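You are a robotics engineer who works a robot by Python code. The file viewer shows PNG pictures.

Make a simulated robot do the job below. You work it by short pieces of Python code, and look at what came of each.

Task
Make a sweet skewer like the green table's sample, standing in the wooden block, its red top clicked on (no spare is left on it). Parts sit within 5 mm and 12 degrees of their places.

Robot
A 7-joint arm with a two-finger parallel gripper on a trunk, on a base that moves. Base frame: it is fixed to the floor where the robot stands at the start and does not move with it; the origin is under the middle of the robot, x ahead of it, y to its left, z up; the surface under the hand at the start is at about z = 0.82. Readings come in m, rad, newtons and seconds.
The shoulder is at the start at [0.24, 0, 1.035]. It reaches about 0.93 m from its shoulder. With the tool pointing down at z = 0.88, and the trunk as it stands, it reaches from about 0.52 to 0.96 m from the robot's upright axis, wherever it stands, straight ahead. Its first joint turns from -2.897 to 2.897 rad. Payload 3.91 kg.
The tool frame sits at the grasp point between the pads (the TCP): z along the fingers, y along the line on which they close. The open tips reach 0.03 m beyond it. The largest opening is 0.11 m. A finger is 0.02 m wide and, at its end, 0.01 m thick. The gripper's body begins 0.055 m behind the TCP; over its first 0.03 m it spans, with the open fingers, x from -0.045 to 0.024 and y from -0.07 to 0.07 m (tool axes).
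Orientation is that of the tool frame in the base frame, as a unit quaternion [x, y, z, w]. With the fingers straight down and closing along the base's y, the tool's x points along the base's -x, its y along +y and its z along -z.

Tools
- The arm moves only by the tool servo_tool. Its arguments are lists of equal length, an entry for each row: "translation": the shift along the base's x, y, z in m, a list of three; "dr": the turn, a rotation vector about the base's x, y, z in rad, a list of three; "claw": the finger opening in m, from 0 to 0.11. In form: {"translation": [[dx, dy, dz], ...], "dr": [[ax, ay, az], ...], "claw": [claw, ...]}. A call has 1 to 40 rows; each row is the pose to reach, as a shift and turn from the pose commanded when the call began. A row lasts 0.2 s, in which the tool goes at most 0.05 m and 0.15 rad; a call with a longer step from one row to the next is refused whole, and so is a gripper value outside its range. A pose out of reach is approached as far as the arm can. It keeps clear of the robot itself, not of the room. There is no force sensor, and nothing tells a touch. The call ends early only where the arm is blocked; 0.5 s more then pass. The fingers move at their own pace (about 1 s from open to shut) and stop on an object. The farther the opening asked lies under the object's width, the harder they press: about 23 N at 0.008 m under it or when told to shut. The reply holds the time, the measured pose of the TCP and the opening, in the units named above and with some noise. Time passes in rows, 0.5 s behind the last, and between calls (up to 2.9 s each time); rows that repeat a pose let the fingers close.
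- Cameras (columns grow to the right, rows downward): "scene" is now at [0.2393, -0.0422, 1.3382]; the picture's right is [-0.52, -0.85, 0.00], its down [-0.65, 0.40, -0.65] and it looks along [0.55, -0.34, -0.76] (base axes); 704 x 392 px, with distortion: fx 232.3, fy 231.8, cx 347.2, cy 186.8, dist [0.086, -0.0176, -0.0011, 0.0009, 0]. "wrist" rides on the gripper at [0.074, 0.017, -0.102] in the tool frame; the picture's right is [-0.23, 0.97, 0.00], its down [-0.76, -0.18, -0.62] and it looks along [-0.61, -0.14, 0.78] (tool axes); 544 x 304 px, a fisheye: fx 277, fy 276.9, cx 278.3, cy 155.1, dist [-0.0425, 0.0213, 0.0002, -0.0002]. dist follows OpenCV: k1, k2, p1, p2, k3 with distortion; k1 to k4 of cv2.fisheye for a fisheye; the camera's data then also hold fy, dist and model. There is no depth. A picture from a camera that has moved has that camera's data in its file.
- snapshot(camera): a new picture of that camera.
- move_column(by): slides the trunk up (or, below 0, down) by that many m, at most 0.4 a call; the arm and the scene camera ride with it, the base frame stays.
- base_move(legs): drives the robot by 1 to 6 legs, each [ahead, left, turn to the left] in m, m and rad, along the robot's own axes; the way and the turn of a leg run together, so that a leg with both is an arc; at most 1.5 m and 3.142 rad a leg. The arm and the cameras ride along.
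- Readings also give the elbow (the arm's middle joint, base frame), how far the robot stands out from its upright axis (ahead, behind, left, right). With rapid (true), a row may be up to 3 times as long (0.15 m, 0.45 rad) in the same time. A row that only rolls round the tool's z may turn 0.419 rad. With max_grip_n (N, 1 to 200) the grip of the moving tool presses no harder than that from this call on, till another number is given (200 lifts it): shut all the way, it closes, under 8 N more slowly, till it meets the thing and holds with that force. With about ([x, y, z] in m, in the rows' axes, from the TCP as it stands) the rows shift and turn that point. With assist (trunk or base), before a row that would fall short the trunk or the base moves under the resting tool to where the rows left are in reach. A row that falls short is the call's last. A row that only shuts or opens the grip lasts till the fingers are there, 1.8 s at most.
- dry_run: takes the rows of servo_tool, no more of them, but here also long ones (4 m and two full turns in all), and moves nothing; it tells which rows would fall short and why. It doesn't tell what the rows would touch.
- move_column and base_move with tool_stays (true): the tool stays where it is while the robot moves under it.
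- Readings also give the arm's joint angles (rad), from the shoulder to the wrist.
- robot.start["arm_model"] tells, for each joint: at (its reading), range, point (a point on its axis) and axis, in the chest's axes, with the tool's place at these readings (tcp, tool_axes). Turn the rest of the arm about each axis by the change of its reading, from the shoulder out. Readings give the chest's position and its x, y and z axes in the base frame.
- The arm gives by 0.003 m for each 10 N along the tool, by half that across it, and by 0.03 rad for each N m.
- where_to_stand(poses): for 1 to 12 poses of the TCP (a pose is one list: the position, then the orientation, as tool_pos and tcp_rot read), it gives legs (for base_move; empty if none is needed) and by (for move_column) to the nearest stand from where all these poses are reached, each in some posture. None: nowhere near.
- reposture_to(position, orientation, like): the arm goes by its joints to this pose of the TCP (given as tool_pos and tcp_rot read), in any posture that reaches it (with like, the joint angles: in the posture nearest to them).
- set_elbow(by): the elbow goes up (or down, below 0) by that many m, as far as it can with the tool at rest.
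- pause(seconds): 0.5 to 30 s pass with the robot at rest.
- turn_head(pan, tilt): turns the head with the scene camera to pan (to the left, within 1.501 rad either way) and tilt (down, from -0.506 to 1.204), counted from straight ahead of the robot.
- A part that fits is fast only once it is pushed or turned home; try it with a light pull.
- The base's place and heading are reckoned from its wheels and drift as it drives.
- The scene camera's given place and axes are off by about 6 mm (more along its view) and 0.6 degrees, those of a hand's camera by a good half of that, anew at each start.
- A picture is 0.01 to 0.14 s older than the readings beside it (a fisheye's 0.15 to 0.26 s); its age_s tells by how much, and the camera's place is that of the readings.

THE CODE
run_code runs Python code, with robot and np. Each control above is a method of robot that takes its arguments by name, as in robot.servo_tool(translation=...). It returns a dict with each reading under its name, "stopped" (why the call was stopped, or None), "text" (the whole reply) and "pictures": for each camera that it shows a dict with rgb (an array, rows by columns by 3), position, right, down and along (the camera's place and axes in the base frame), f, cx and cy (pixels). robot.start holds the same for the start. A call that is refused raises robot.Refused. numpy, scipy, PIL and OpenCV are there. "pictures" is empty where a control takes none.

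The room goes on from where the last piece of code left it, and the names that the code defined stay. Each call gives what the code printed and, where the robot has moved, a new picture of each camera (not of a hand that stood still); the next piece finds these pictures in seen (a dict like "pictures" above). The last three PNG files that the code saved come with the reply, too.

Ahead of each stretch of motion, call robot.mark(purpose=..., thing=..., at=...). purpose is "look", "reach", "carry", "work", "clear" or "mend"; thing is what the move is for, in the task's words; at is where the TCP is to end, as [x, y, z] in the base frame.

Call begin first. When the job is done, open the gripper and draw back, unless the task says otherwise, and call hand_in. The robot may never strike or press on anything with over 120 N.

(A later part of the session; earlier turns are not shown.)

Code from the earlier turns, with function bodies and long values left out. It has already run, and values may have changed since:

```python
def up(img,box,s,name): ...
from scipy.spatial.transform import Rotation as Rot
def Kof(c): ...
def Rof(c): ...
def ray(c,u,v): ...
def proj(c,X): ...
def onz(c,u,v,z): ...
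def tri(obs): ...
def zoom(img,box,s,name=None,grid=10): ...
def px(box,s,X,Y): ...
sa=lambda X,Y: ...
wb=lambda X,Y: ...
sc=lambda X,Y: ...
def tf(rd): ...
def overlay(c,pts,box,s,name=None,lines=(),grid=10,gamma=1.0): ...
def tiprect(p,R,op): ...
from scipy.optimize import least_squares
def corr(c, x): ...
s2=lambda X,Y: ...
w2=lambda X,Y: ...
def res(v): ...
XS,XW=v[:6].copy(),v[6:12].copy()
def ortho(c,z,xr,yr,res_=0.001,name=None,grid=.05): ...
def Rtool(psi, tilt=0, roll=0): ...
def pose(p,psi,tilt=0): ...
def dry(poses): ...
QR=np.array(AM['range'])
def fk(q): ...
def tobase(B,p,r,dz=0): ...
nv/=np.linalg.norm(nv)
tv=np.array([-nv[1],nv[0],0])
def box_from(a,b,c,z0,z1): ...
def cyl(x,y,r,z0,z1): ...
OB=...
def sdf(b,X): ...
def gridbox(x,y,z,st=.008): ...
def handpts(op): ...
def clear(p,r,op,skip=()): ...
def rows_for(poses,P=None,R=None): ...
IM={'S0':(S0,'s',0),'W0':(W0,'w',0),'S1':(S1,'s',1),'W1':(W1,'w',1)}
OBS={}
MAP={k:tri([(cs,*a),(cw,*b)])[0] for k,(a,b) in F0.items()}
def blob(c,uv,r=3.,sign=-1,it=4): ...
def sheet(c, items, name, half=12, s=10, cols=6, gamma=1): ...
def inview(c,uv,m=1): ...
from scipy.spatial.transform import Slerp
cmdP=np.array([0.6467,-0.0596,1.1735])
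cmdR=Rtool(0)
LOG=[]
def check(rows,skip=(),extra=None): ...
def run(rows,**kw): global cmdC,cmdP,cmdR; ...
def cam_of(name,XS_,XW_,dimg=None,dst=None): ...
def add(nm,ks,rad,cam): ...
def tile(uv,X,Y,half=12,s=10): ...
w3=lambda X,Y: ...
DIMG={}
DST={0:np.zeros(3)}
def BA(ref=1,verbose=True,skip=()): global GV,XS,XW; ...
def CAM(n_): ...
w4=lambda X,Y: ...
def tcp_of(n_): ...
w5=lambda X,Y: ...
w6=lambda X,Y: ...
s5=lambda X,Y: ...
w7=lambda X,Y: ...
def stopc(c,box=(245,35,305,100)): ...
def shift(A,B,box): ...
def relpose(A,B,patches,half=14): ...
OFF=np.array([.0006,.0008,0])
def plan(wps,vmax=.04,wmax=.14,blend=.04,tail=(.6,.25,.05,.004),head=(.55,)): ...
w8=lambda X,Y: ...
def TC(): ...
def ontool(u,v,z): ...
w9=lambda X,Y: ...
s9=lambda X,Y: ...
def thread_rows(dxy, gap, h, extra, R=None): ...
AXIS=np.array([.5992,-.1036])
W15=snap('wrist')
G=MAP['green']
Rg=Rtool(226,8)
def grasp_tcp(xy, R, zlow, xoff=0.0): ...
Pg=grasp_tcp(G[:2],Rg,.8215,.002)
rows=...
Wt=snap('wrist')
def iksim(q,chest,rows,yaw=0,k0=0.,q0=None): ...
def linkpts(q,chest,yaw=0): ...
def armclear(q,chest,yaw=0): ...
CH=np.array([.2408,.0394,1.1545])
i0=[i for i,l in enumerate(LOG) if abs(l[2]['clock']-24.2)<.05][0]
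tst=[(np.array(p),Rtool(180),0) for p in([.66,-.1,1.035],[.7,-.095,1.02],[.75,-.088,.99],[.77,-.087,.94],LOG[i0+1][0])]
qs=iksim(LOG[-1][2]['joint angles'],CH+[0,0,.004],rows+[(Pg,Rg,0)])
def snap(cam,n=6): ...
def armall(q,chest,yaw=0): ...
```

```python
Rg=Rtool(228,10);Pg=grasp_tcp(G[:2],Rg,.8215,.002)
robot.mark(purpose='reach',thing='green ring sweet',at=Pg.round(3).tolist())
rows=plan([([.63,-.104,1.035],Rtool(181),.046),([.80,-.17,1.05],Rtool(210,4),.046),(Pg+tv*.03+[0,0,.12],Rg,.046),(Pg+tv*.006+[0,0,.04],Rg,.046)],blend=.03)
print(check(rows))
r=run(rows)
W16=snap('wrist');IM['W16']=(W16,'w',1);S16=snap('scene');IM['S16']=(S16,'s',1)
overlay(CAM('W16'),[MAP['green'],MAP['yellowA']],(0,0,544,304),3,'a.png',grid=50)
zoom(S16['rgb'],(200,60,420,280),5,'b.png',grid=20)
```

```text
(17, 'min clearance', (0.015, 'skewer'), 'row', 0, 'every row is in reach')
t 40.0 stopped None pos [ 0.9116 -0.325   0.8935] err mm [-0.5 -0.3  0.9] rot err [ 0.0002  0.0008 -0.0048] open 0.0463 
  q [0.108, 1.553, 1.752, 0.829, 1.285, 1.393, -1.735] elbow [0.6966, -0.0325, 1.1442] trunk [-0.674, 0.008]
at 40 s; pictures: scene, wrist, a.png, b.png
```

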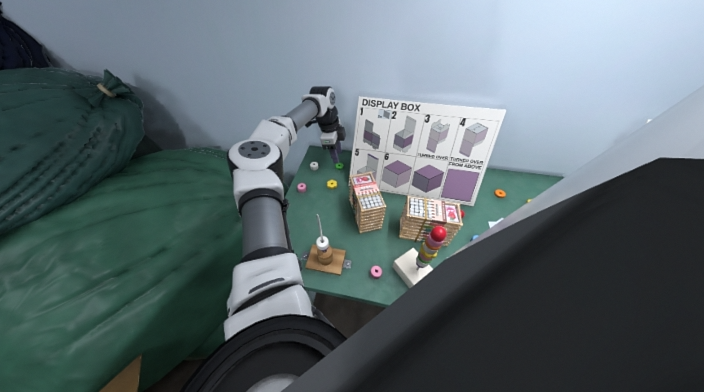

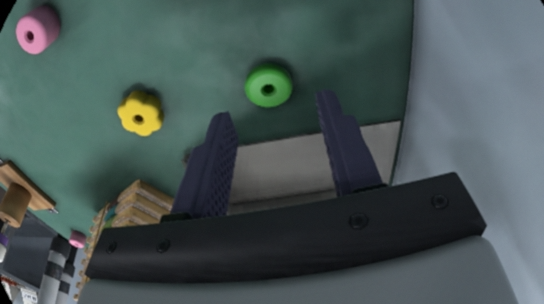

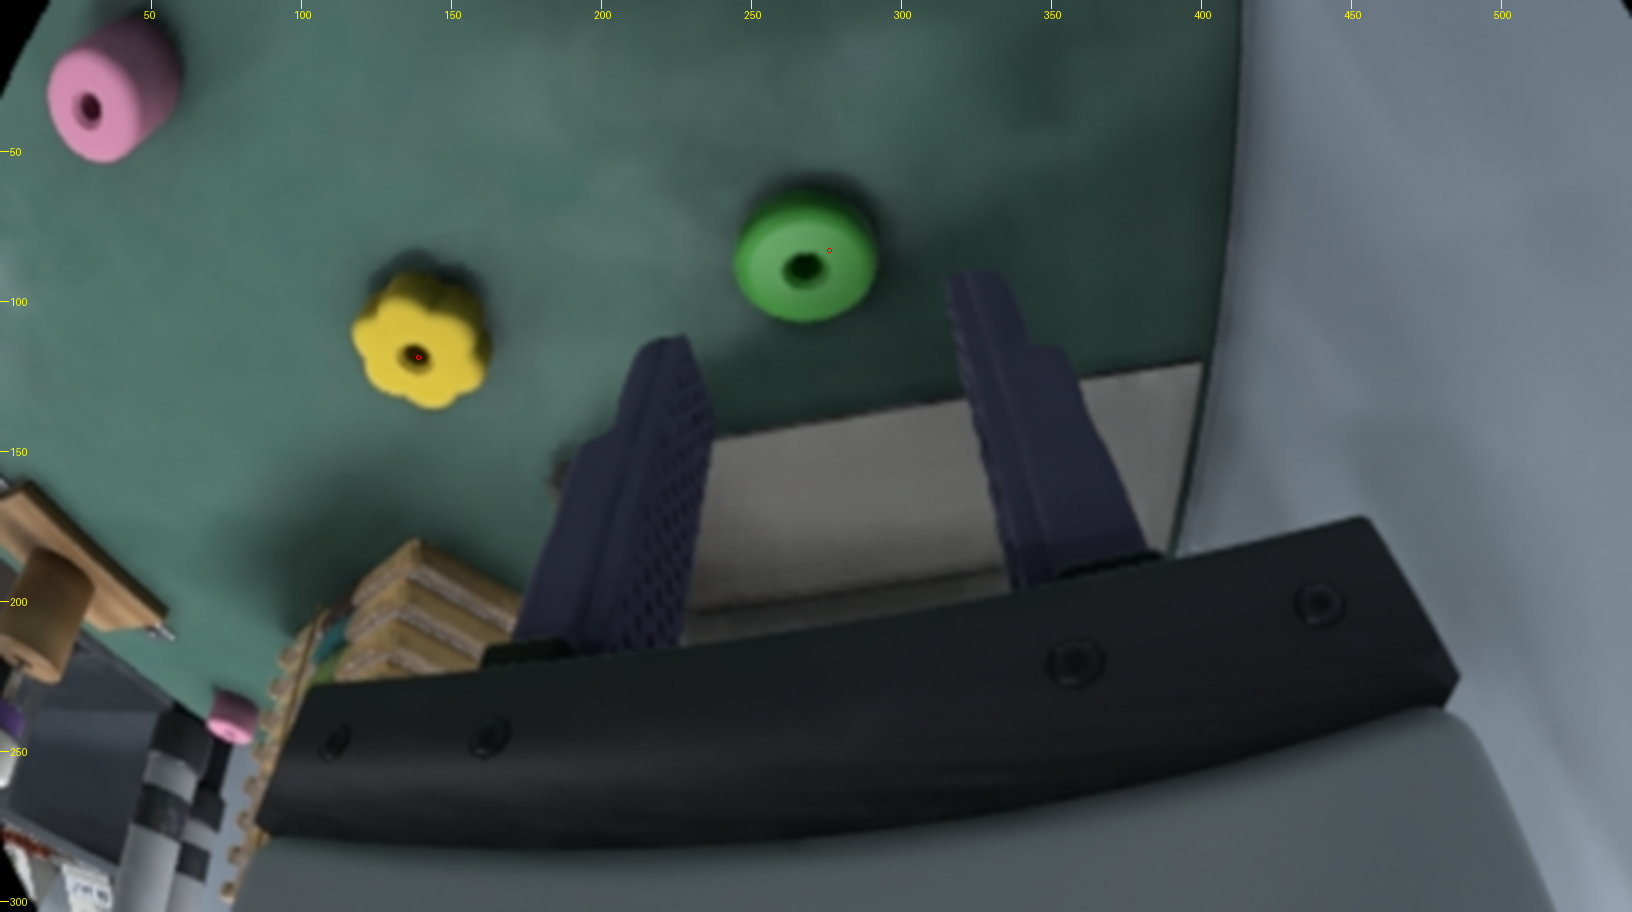

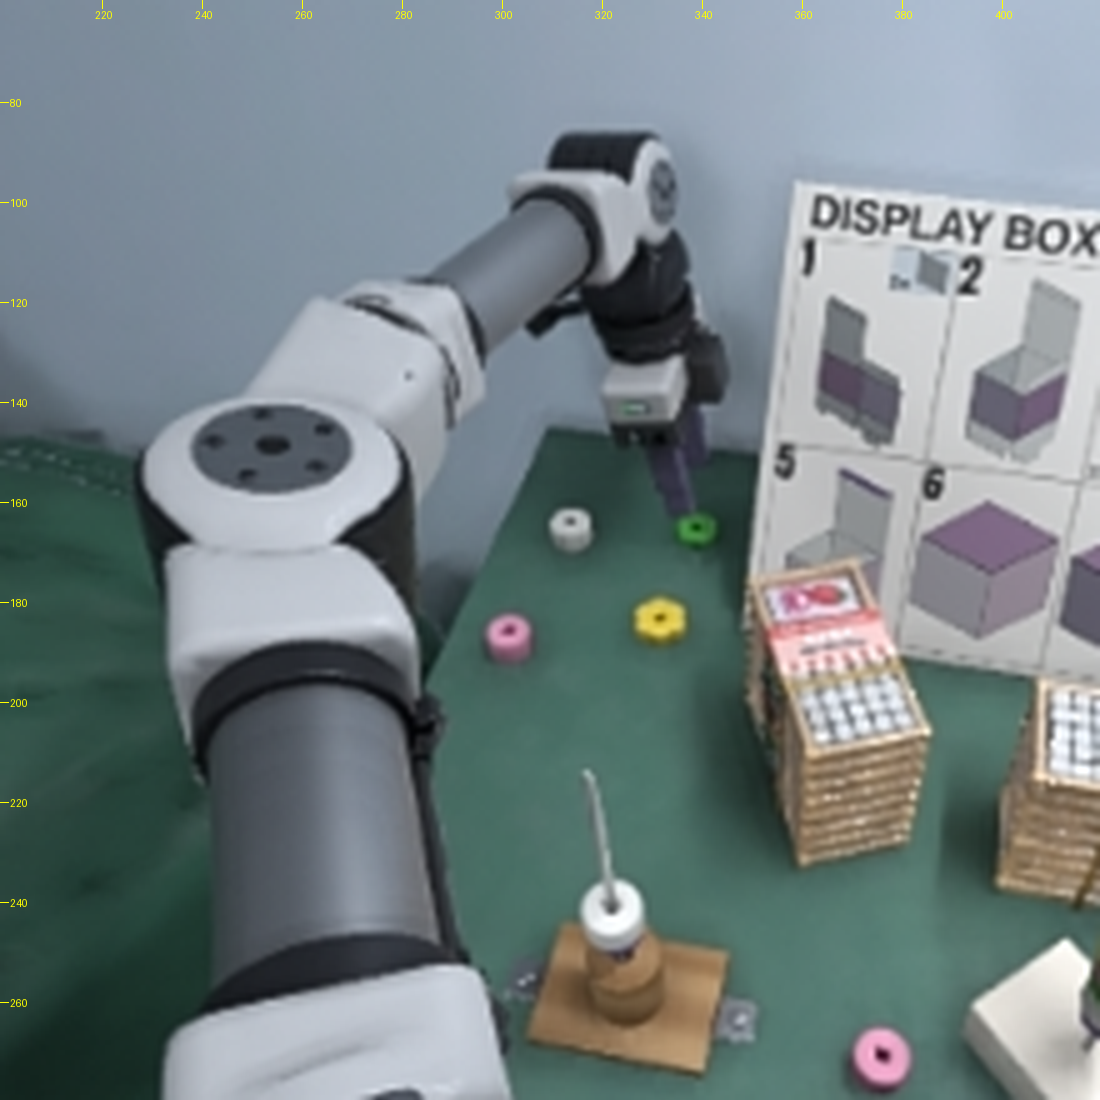

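```python
zoom(W16['rgb'],(235,50,305,120),12,'a.png')
OBS['green']['W16']=w6(805,271);OBS['yellowA']['W16']=w6(413,358);OBS['pinkB']['W16']=w6(87,108)
add('S16',['pinkA','orange','pinkB','whiteB','yellowA','green'],2.3,CAM('S16'))
BA(verbose=False)
for k in('green','yellowA','pinkB','whiteB','orange','tcorner'):print(k,MAP[k],{n_:(proj(CAM(n_),MAP[k])[0]-OBS[k][n_]).round(1).tolist() for n_ in OBS[k]})
p,R=tcp_of('W16');print(p,cmdP)
def circ(X,r,z=None,R=None):
    a=np.linspace(0,2*np.pi,49);C=np.c_[r*np.cos(a),r*np.sin(a),0*a]
    if R is not None: C=R.apply(C)
    X=np.array(X,float)
    if z is not None: X[2]=z
    return X+C
G=MAP['green']
overlay(CAM('W16'),[G],(235,50,305,120),12,'b.png',[circ(G,.015),circ(G,.015,.8195),circ(G,.005)])
```

```text
cost 49.2 XS [ 0.0041 -0.001   0.0022 -0.0022  0.0151  0.0129] XW [ 0.0016 -0.0022  0.0018 -0.0008  0.002   0.0093] sd [0.0003 0.0006 0.0008 0.0017 0.0018 0.0016] G [ 0.0225 -0.0622  0.046   0.0253  0.009   0.0299] stands {0: array([-0.0003, -0.0001,  0.0013])}
green [ 0.9013 -0.3282  0.8292] {'S0': [0.0, 0.2], 'W0': [-0.2, -0.1], 'S1': [-0.0, -0.1], 'S2': [-0.2, 0.1], 'S11': [0.0, -0.2], 'W16': [-0.0, -0.0], 'S16': [0.1, -0.2]}
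yellowA [ 0.8331 -0.2563  0.832 ] {'S0': [-0.1, -0.0], 'W0': [0.3, -0.2], 'S1': [-0.0, -0.1], 'S2': [-0.1, 0.1], 'W1': [0.0, -0.1], 'S11': [-0.0, -0.2], 'W16': [0.1, 0.1], 'S16': [0.0, -0.1]}
pinkB [ 0.873  -0.1577  0.8394] {'S0': [0.0, -0.1], 'W0': [0.1, 0.1], 'S1': [0.1, 0.0], 'S2': [0.2, 0.1], 'W1': [-0.2, -0.1], 'W16': [-0.1, -0.0], 'S16': [-0.1, -0.0]}
whiteB [ 0.9481 -0.2444  0.8405] {'S0': [-0.2, -0.0], 'W0': [0.1, 0.0], 'S2': [-0.0, -0.1], 'W1': [-0.2, 0.2], 'S11': [0.2, 0.1], 'S16': [0.0, 0.5]}
orange [ 0.492  -0.7192  0.8286] {'S0': [-0.2, 0.1], 'W0': [-0.9, 0.0], 'S1': [0.0, 0.1], 'S2': [0.0, 0.1], 'S4': [-0.1, 0.0], 'S13': [-0.0, -0.1], 'S11': [-0.1, -0.0], 'S16': [0.0, -0.0]}
tcorner [0.6799 0.0948 0.8187] {'S0': [0.1, 0.1], 'W0': [-0.0, 0.1], 'S1': [0.0, 0.2], 'W1': [0.0, 0.1], 'W4': [-0.0, -0.1], 'W11': [0.0, 0.1]}
[ 0.9123 -0.3231  0.8938] [ 0.9121 -0.3247  0.8926]
at 40 s; pictures: a.png, b.png
```

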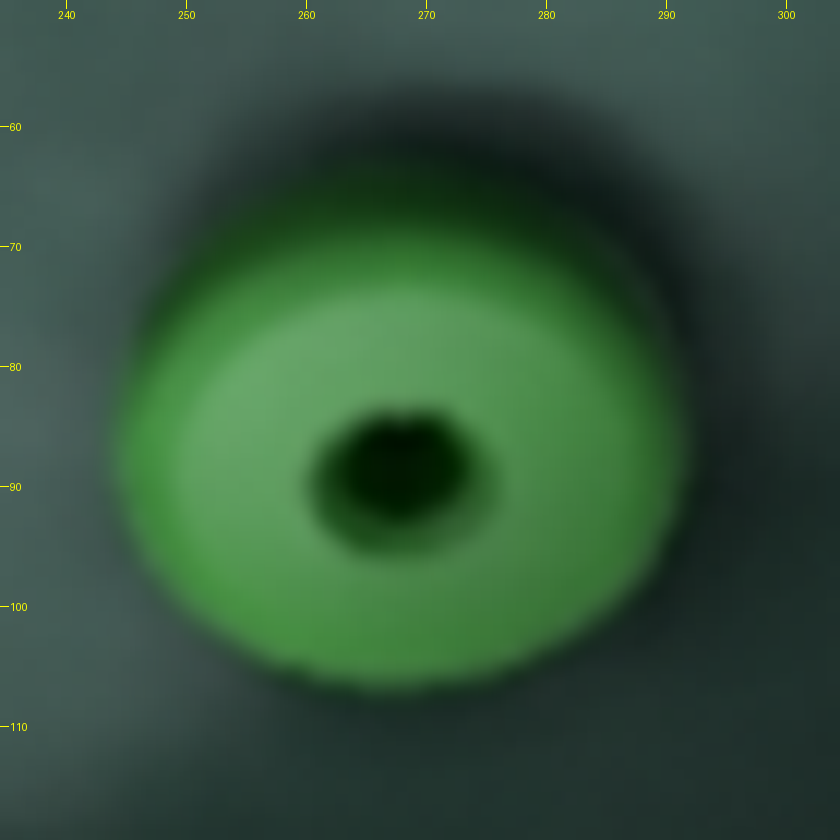

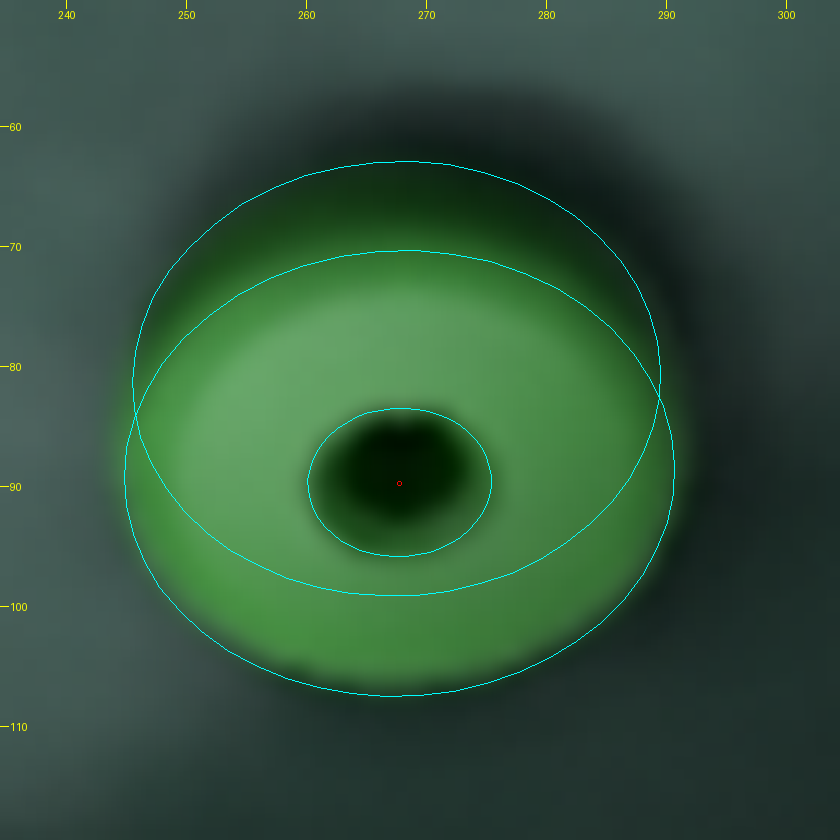

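```python
off=p-cmdP
Pg=grasp_tcp(G[:2],Rg,.8205,.002)-off;print(Pg,clear(Pg+off,Rg,.046))
rows=plan([(Pg+[0,0,.015],Rg,.046),(Pg,Rg,.046)],vmax=.02,head=(),tail=(.5,.15),blend=.005)
rows+=[(rows[-1][0],rows[-1][1],0.0)]
r=run(rows,max_grip_n=8)
W17=snap('wrist');IM['W17']=(W17,'w',1)
p,R=tcp_of('W17');print(p)
overlay(CAM('W17'),[G],(215,65,335,165),9,'a.png',[circ(G,.016,.824),circ(G,.005)])
```

```text
[ 0.9028 -0.3278  0.8504] (0.022, 'card')
t 42.8 stopped None pos [ 0.9026 -0.3266  0.8513] err mm [-0.2  1.2  0.9] rot err [-0.0011  0.0005  0.0042] open 0.03 
  q [0.108, 1.497, 1.78, 0.845, 1.311, 1.332, -1.752] elbow [0.696, -0.0325, 1.126] trunk [-0.674, 0.008]
[ 0.9043 -0.3265  0.8508]
at 43 s; pictures: scene, wrist, a.png
```

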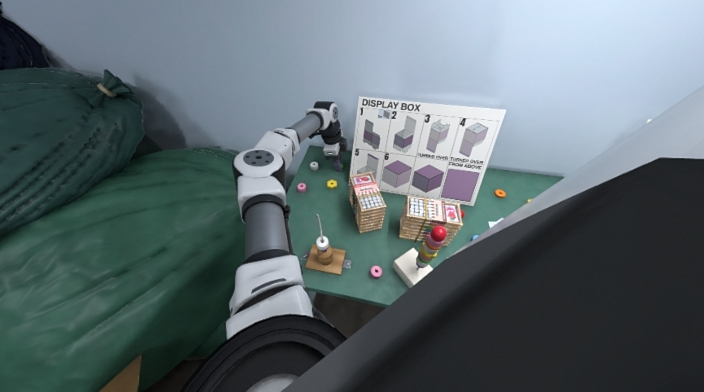

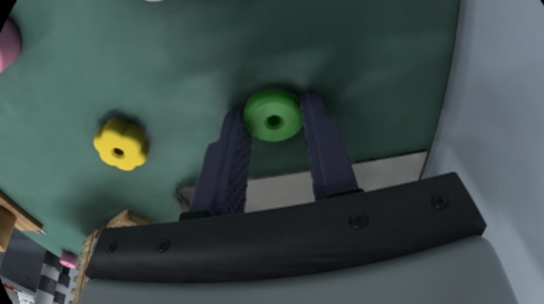

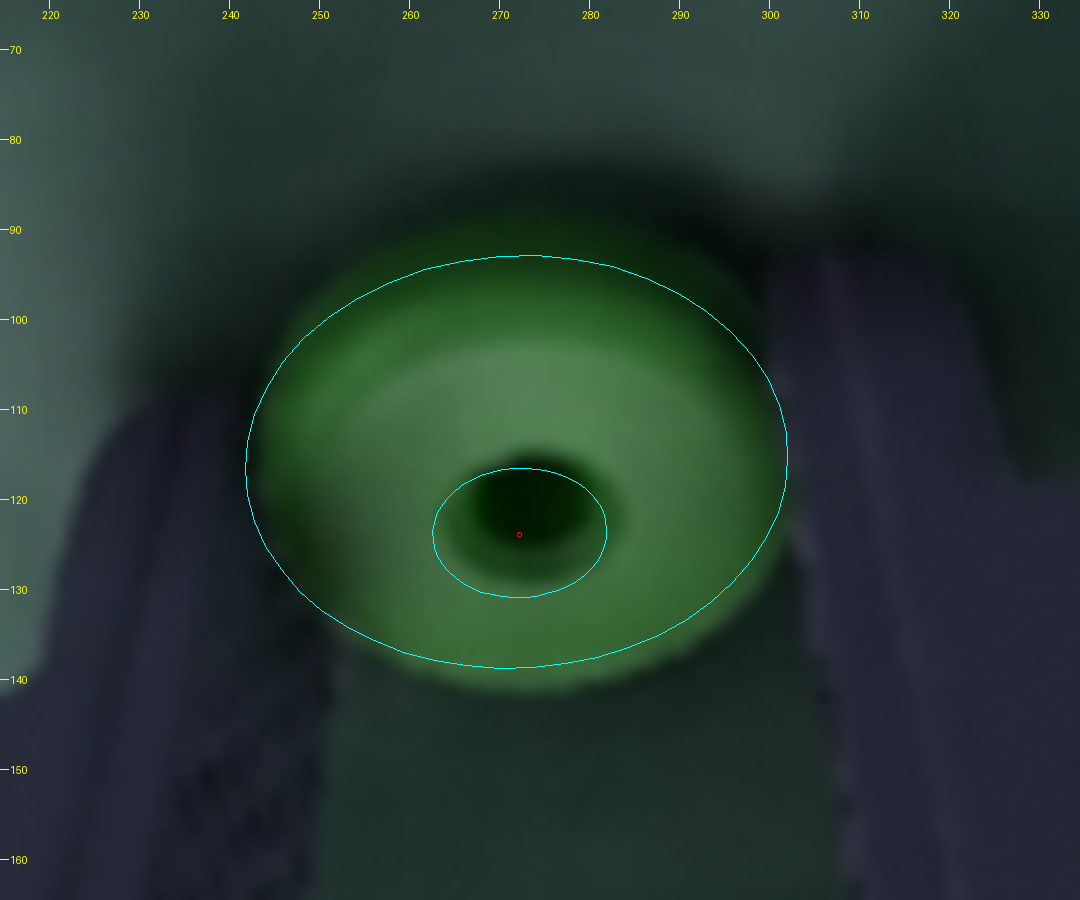

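```python
def hole_in_tool(n_,uv,ztop):
    p,R=tcp_of(n_);X=onz(CAM(n_),*uv,ztop);return R.inv().apply(X-p),R.inv().apply([0,0,-1.])
HT,HA=hole_in_tool('W17',px((215,65),9,533,517),G[2]);print(HT,HA)
TIP=np.array([.5995,-.102,1.054])
Rs=Rtool(185,10);Ph=TIP-Rs.apply([.010,0,.066])-OFF;print(Ph)
robot.mark(purpose='carry',thing='green ring sweet',at=[0.6,-0.103,1.01])
rows=plan([(cmdP+tv*.004+[0,0,.04],Rg,0),(cmdP+tv*.04-nv*.02+[0,0,.14],Rg,0),([.71,-.15,1.125],Rtool(200,10),0),(Ph,Rs,0)],blend=.035)
print([clear(*x) for x in rows],dry(rows)['text'])
r=run(rows)
W18=snap('wrist');IM['W18']=(W18,'w',1);S18=snap('scene');IM['S18']=(S18,'s',1)
overlay(CAM('W18'),[TIP,MAP['b1'],MAP['b2'],MAP['b3']],(215,0,335,165),7,'a.png')
overlay(CAM('S18'),[TIP],(285,185,365,275),12,'b.png')
```

```text
[ 0.0016 -0.0001  0.0217] [ 0.1729 -0.0009  0.9849]
[ 0.6005 -0.1027  1.1207]
[(0.023, 'card'), (0.032, 'card'), (0.045, 'card'), (0.057, 'card'), (0.063, 'card'), (0.082, 'card'), (0.107, 'stackA'), (0.11, 'stackA'), (0.119, 'stackA'), (0.137, 'stackA'), (0.115, 'skewer'), (0.086, 'skewer'), (0.057, 'skewer'), (0.04, 'skewer'), (0.035, 'skewer'), (0.035, 'skewer'), (0.034, 'skewer'), (0.034, 'skewer')] every row is in reach
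t 46.7 stopped None pos [ 0.6004 -0.1029  1.1207] err mm [-0.1 -0.2 -0. ] rot err [-0.0004  0.0019  0.0011] open 0.03 
  q [-0.782, 1.859, 1.183, 2.278, 0.925, 1.642, -1.676] elbow [0.6067, 0.258, 1.2752] trunk [-0.674, 0.008]
at 47 s; pictures: scene, wrist, a.png, b.png
```

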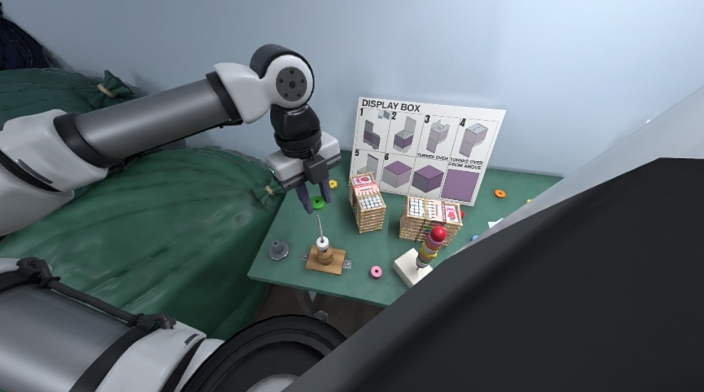

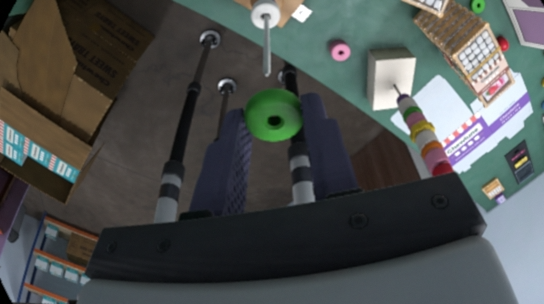

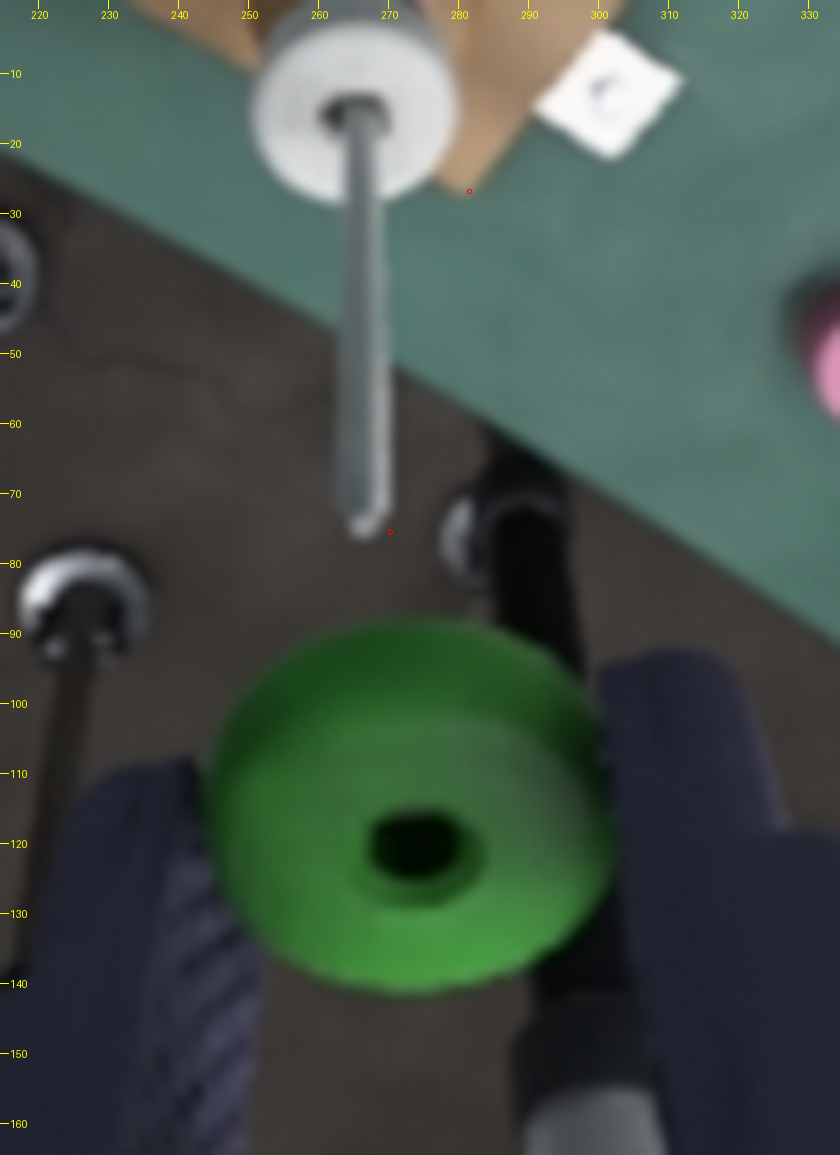

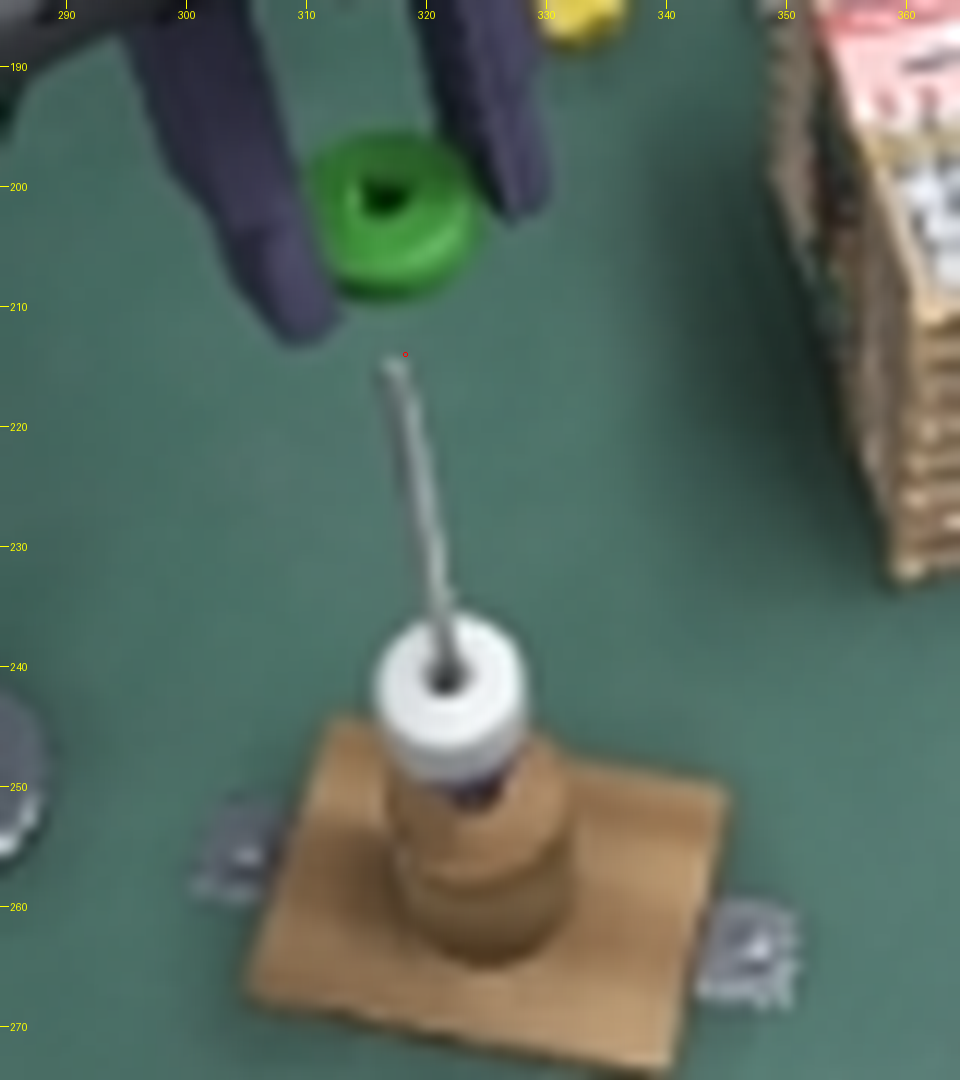

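```python
def pnp(n_,obs):
    ks=list(obs);X=np.array([MAP[k] for k in ks]);uv=np.array([obs[k] for k in ks])
    f=lambda d:np.r_[((proj(cam_of(n_,XS,XW,d,DST.get(IM[n_][2])),X)-uv)/.35).ravel(),d/([.0008]*3+[.002]*3)]
    s=least_squares(f,np.zeros(6),x_scale=.001,loss='soft_l1');DIMG[n_]=s.x
    print('pnp',(s.x*1000).round(1),(s.fun[:2*len(ks)]*.35).round(1))
def auto(n_,ks,r): return {k:blob(IM[n_][0],proj(CAM(n_),MAP[k])[0],r=r) for k in ks}
o=auto('W18',['pinkA'],4);o['b2']=w9(465,196);pnp('W18',o)
def align(n_,tipuv,HT,ztip=1.0539):
    p,R=tcp_of(n_);T=onz(CAM(n_),*tipuv,ztip);Hw=p+R.apply(HT)
    print('tcp-cmd',((p-cmdP)*1000).round(1),'tip',T,'hole top',Hw,'shift',((T-Hw)*1000).round(1))
    return T,Hw
T,Hw=align('W18',w9(363,531),HT)
print('scene tip',onz(CAM('S18'),*s9(394,366),1.0539),'scene hole',onz(CAM('S18'),*s9(383,202),Hw[2]))
BORE=MAP['hole'][:2]
def thread_all(T,Hw,h,out):
    # out: how far the tip ends above the sweet's top
    dxy=(T-Hw)[:2];gap=Hw[2]-h-T[2]
    rows=thread_rows(dxy,gap,h,.006)
    P=rows[-1][0].copy();rest=out-.006;c=np.r_[(BORE-T[:2])*.75,0]
    n_=int(np.ceil(rest/.017))
    for f in np.linspace(0,1,n_+1)[1:]: rows.append((P+c*f+[0,0,-rest*f],cmdR,0))
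    return rows
robot.mark(purpose='work',thing='green ring sweet onto the stick',at=[0.604,-0.103,1.006])
rows=thread_all(T,Hw,.010,.069)
print(np.array([x[0] for x in rows]))
```

```text
pnp [ 0.6 -0.7 -0.2 -0.9 -1.1  0.6] [ 0.  -0.2  0.1  0. ]
tcp-cmd [ 2.3 -0.5  0.9] tip [ 0.6008 -0.1003  1.0539] hole top [ 0.6006 -0.1033  1.1   ] shift [  0.2   3.  -46.1]
scene tip [ 0.5985 -0.0993  1.0539] scene hole [ 0.598  -0.1019  1.1   ]
[[ 0.6006 -0.1012  1.1114]
 [ 0.6007 -0.0997  1.102 ]
 [ 0.6007 -0.0997  1.0926]
 [ 0.6007 -0.0997  1.0876]
 [ 0.6007 -0.0997  1.0836]
 [ 0.6007 -0.0997  1.0796]
 [ 0.6007 -0.0997  1.0746]
 [ 0.6007 -0.0997  1.0686]
 [ 0.6007 -0.1002  1.0529]
 [ 0.6006 -0.1008  1.0371]
 [ 0.6006 -0.1014  1.0214]
 [ 0.6006 -0.1019  1.0056]]
at 47 s; pictures: none, as the robot has not moved
```

```python
r=run(rows)
W19=snap('wrist');zoom(W19['rgb'],(200,0,350,215),5,'a.png')
```

```text
t 49.5 stopped None pos [ 0.6003 -0.1003  1.0058] err mm [-0.3  1.6  0.2] rot err [-0.0003 -0.0001  0.0011] open 0.03 
  q [-0.775, 1.731, 1.478, 2.391, 1.22, 1.492, -1.693] elbow [0.6173, 0.2641, 1.2209] trunk [-0.674, 0.008]
at 50 s; pictures: scene, wrist, a.png
```

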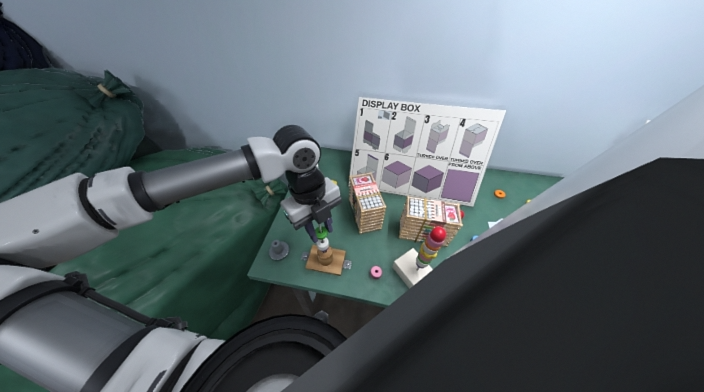

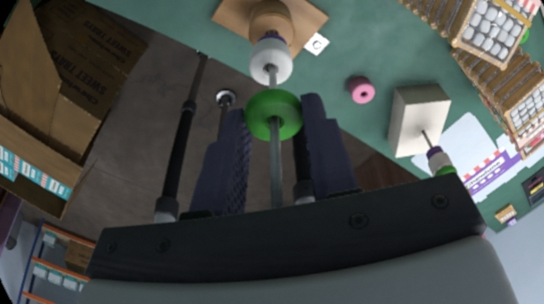

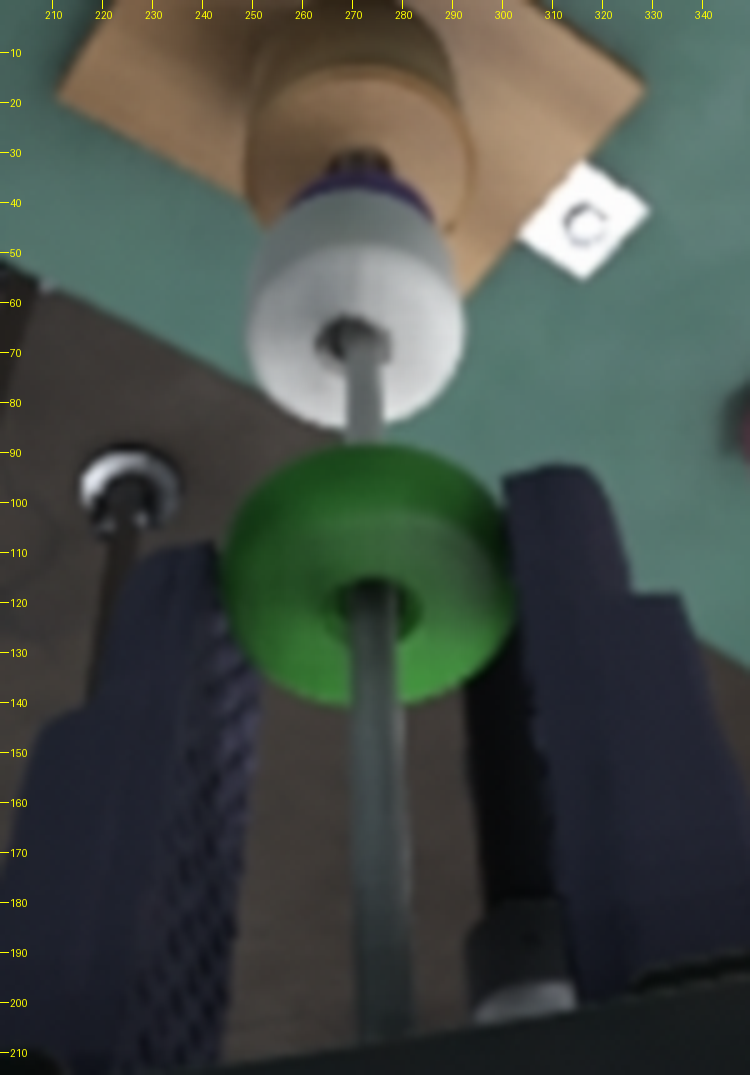

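```python
robot.mark(purpose='clear',thing='green ring sweet',at=cmdP.round(3).tolist())
r=run([(cmdP,cmdR,.048)])
OFF=np.array([.0008,.0005,.0008])
A=MAP['pinkB'];Ra=Rtool(185)
robot.mark(purpose='reach',thing='pink sweet',at=[float(A[0]),float(A[1]),0.853])
rows=plan([([.635,-.099,1.03],Rtool(185,8),.048),([.82,-.145,1.0],Ra,.048),([A[0],A[1],.895]-OFF,Ra,.048)],blend=.03)
print(check(rows))
r=run(rows)
W20=snap('wrist');IM['W20']=(W20,'w',1);S20=snap('scene')
overlay(CAM('W20'),[A],(235,50,315,130),10,'a.png',[circ(A,.015),circ(A,.015,.819),circ(A,.005)])
zoom(S20['rgb'],(285,185,365,275),10,'b.png')
```

```text
t 50.5 stopped None pos [ 0.5999 -0.1003  1.0059] err mm [-0.7  1.6  0.3] rot err [-0.0003 -0.0001  0.0011] open 0.048 
  q [-0.777, 1.733, 1.477, 2.391, 1.22, 1.491, -1.693] elbow [0.6173, 0.2641, 1.2209] trunk [-0.674, 0.008]
(13, 'min clearance', (0.014, 'skewer'), 'row', 0, 'every row is in reach')
t 53.5 stopped None pos [ 0.873  -0.1583  0.8956] err mm [ 0.8 -0.1  1.4] rot err [0.002  0.0001 0.0008] open 0.048 
  q [-0.393, 1.583, 1.744, 1.515, 1.548, 1.4, -1.208] elbow [0.6849, 0.1474, 1.1609] trunk [-0.674, 0.008]
at 53 s; pictures: scene, wrist, a.png, b.png
```

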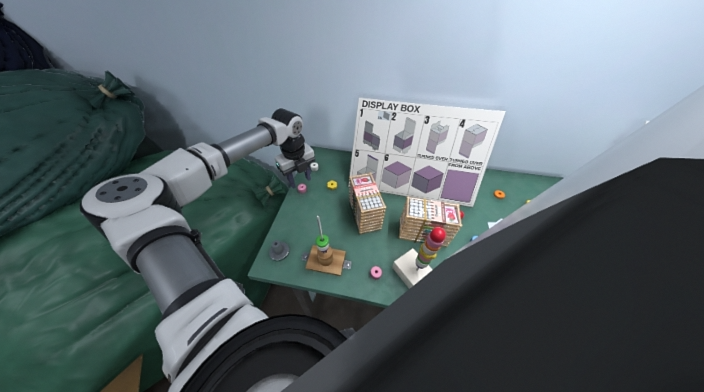

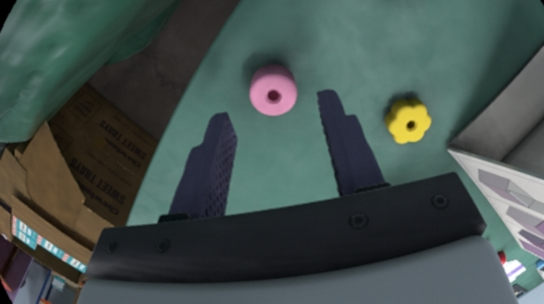

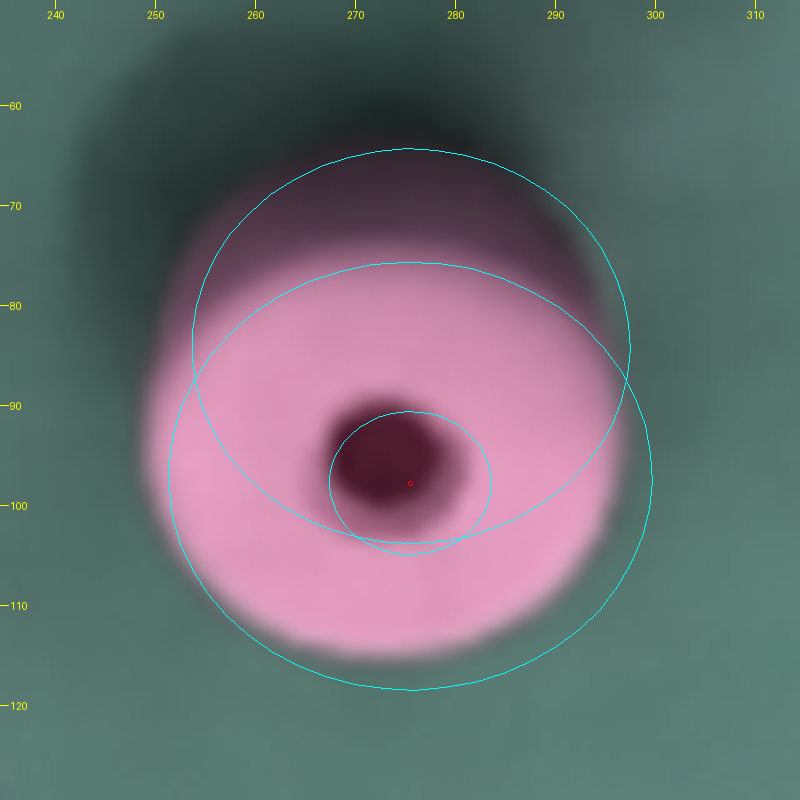

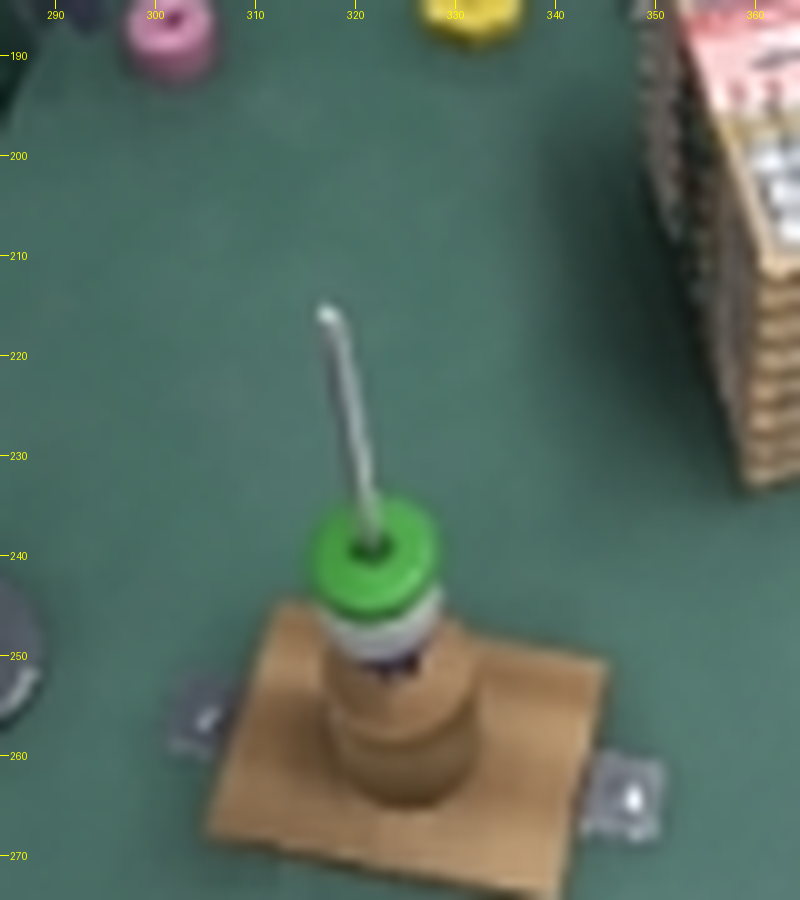

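```python
def pick(n_,uv,ztop,R,zlow,xoff=0.,op=.048,grip=8):
    p,Rm=tcp_of(n_);X=onz(CAM(n_),*uv,ztop);off=p-cmdP;off[2]=np.mean([off[2],OFF[2]])
    Pg=grasp_tcp(X[:2],R,zlow,xoff)-off;print('part',X,'grasp',Pg,clear(Pg+off,R,op))
    rows=plan([(Pg+[0,0,.018],R,op),(Pg,R,op)],vmax=.022,head=(),tail=(.5,.15),blend=.005)
    rows+=[(rows[-1][0],rows[-1][1],0.0)]
    return run(rows,max_grip_n=grip),Pg+off
def shoot(i,st=1):
    w=snap('wrist');s=snap('scene');IM['W%d'%i]=(w,'w',st);IM['S%d'%i]=(s,'s',st);return w,s
r,Pg=pick('W20',(272.9,96.0),.840,Ra,.8235)
ZT=Pg[2]-.840
assert .026<r['opening']<.031
TIP=np.array([.599,-.100,1.054]);Rs=Rtool(182);Ph=TIP-Rs.apply([.006,0,.068])-OFF
robot.mark(purpose='carry',thing='pink sweet',at=[0.6,-0.103,1.006])
rows=plan([(cmdP+[0,0,.07],Ra,0),([.71,-.12,1.125],Rs,0),(Ph,Rs,0)],blend=.05)
print(check(rows))
r=run(rows)
W21,S21=shoot(21)
def show(i):
    overlay(CAM('W%d'%i),[TIP,MAP['b1'],MAP['b2'],MAP['b3']],(215,0,335,165),7,'a.png')
    overlay(CAM('S%d'%i),[TIP],(285,185,365,275),12,'b.png')
show(21)
```

```text
part [ 0.8748 -0.1563  0.84  ] grasp [ 0.8728 -0.157   0.8532] (0.106, 'stackA')
t 56.5 stopped None pos [ 0.8719 -0.1582  0.8556] err mm [-0.9 -1.2  2.4] rot err [0.004  0.0002 0.0008] open 0.0273 
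  q [-0.384, 1.539, 1.784, 1.497, 1.588, 1.358, -1.206] elbow [0.6894, 0.1429, 1.1408] trunk [-0.674, 0.008]
(15, 'min clearance', (0.036, 'skewer'), 'row', 12, 'every row is in reach')
t 59.6 stopped None pos [ 0.5925 -0.1017  1.1225] err mm [ 0.3 -1.   1.3] rot err [0.004  0.0001 0.0011] open 0.0273 
  q [-0.803, 1.915, 1.129, 2.375, 1.019, 1.611, -1.696] elbow [0.5949, 0.259, 1.2946] trunk [-0.674, 0.008]
at 60 s; pictures: scene, wrist, a.png, b.png
```

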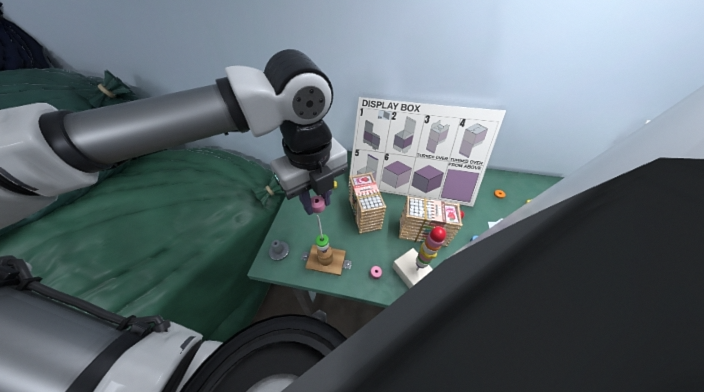

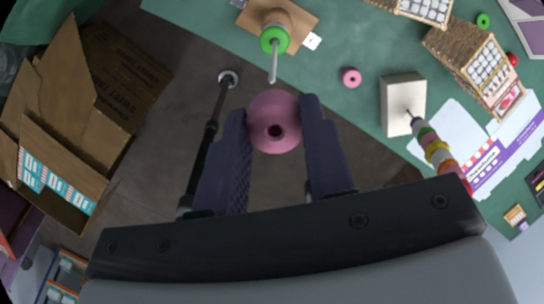

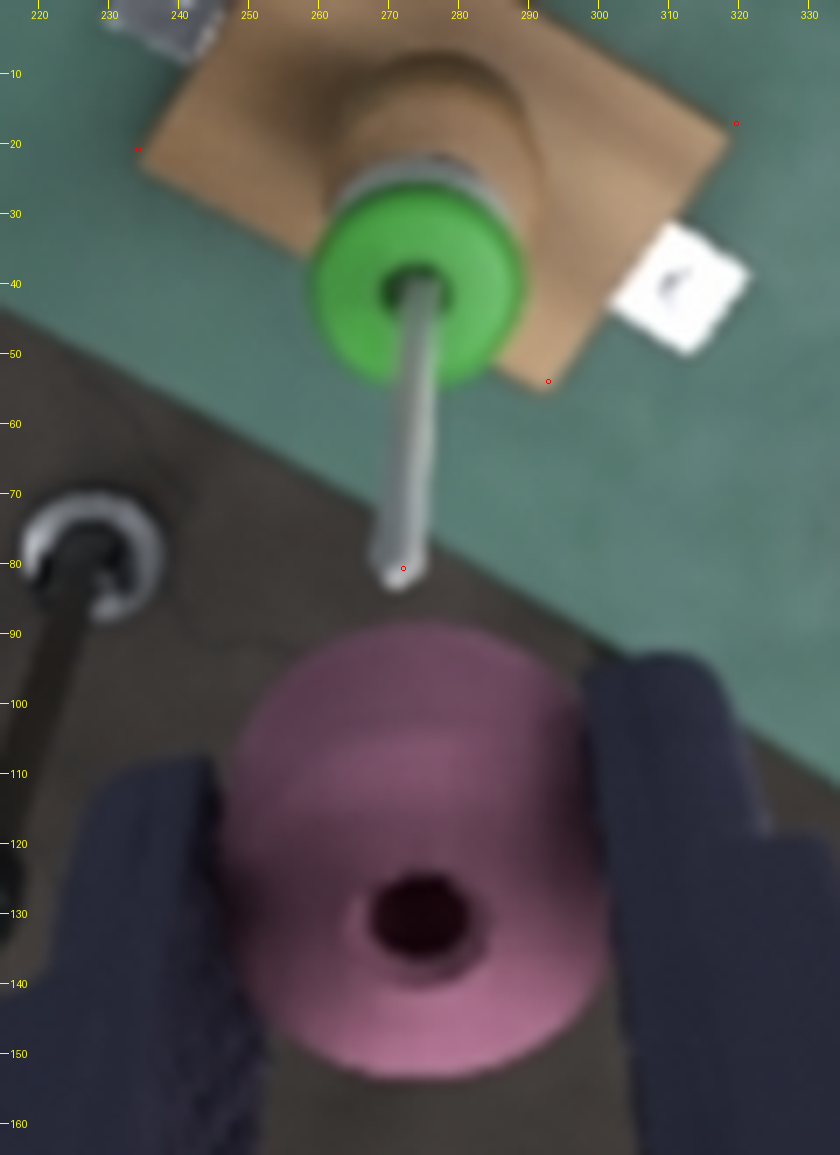

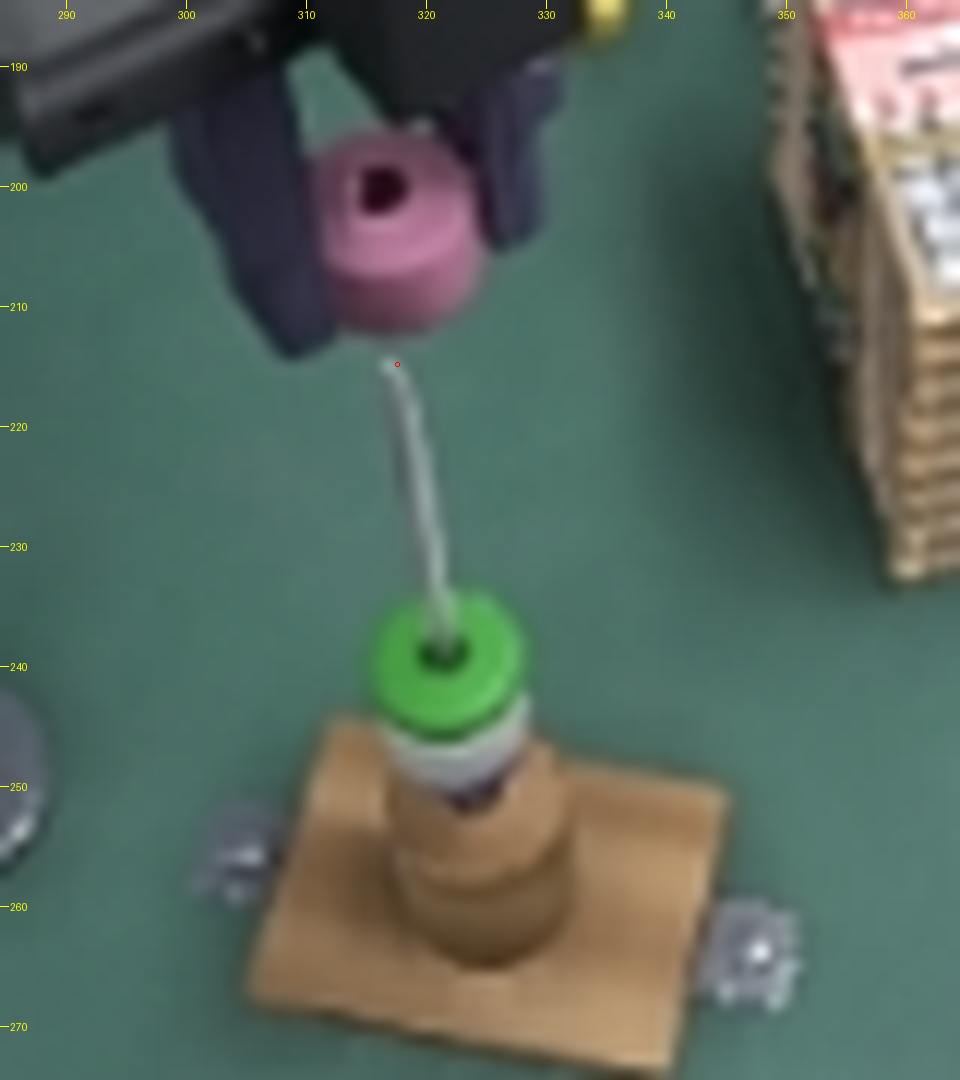

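```python
o=auto('W21',['pinkA'],4);o.update(b1=w9(136,165),b2=w9(549,397),b3=w9(735,137));pnp('W21',o)
HT=ontool(*w9(418,930),.0143);print(HT)
T,Hw=align('W21',w9(395,584),HT)
print('scene tip',onz(CAM('S21'),*s9(391,367),1.0539),'scene hole',onz(CAM('S21'),*s9(379,195),Hw[2]))
robot.mark(purpose='work',thing='pink sweet onto the stick',at=[0.6,-0.103,1.006])
rows=thread_all(T,Hw,.021,.061);print(rows[-1][0])
r=run(rows)
W22=snap('wrist');zoom(W22['rgb'],(200,0,350,215),4,'a.png')
```

```text
pnp [ 2.3 -0.5 -0.4 -1.  -2.1 -0.1] [ 0.1 -0.1  0.3 -0.1 -0.2 -0.3 -0.   0.1]
[ 0.0001 -0.0002  0.0143]
tcp-cmd [ 4.2 -1.   0.5] tip [ 0.6002 -0.0996  1.0539] hole top [ 0.5965 -0.1015  1.1074] shift [  3.7   1.9 -53.5]
scene tip [ 0.5992 -0.099   1.0539] scene hole [ 0.595  -0.1003  1.1074]
[ 0.5962 -0.1016  1.0067]
t 62.6 stopped None pos [ 0.5979 -0.1022  1.0075] err mm [ 1.7 -0.6  0.8] rot err [0.004  0.0021 0.0011] open 0.0273 
  q [-0.77, 1.82, 1.457, 2.484, 1.326, 1.447, -1.749] elbow [0.6159, 0.2564, 1.2511] trunk [-0.674, 0.008]
at 63 s; pictures: scene, wrist, a.png
```

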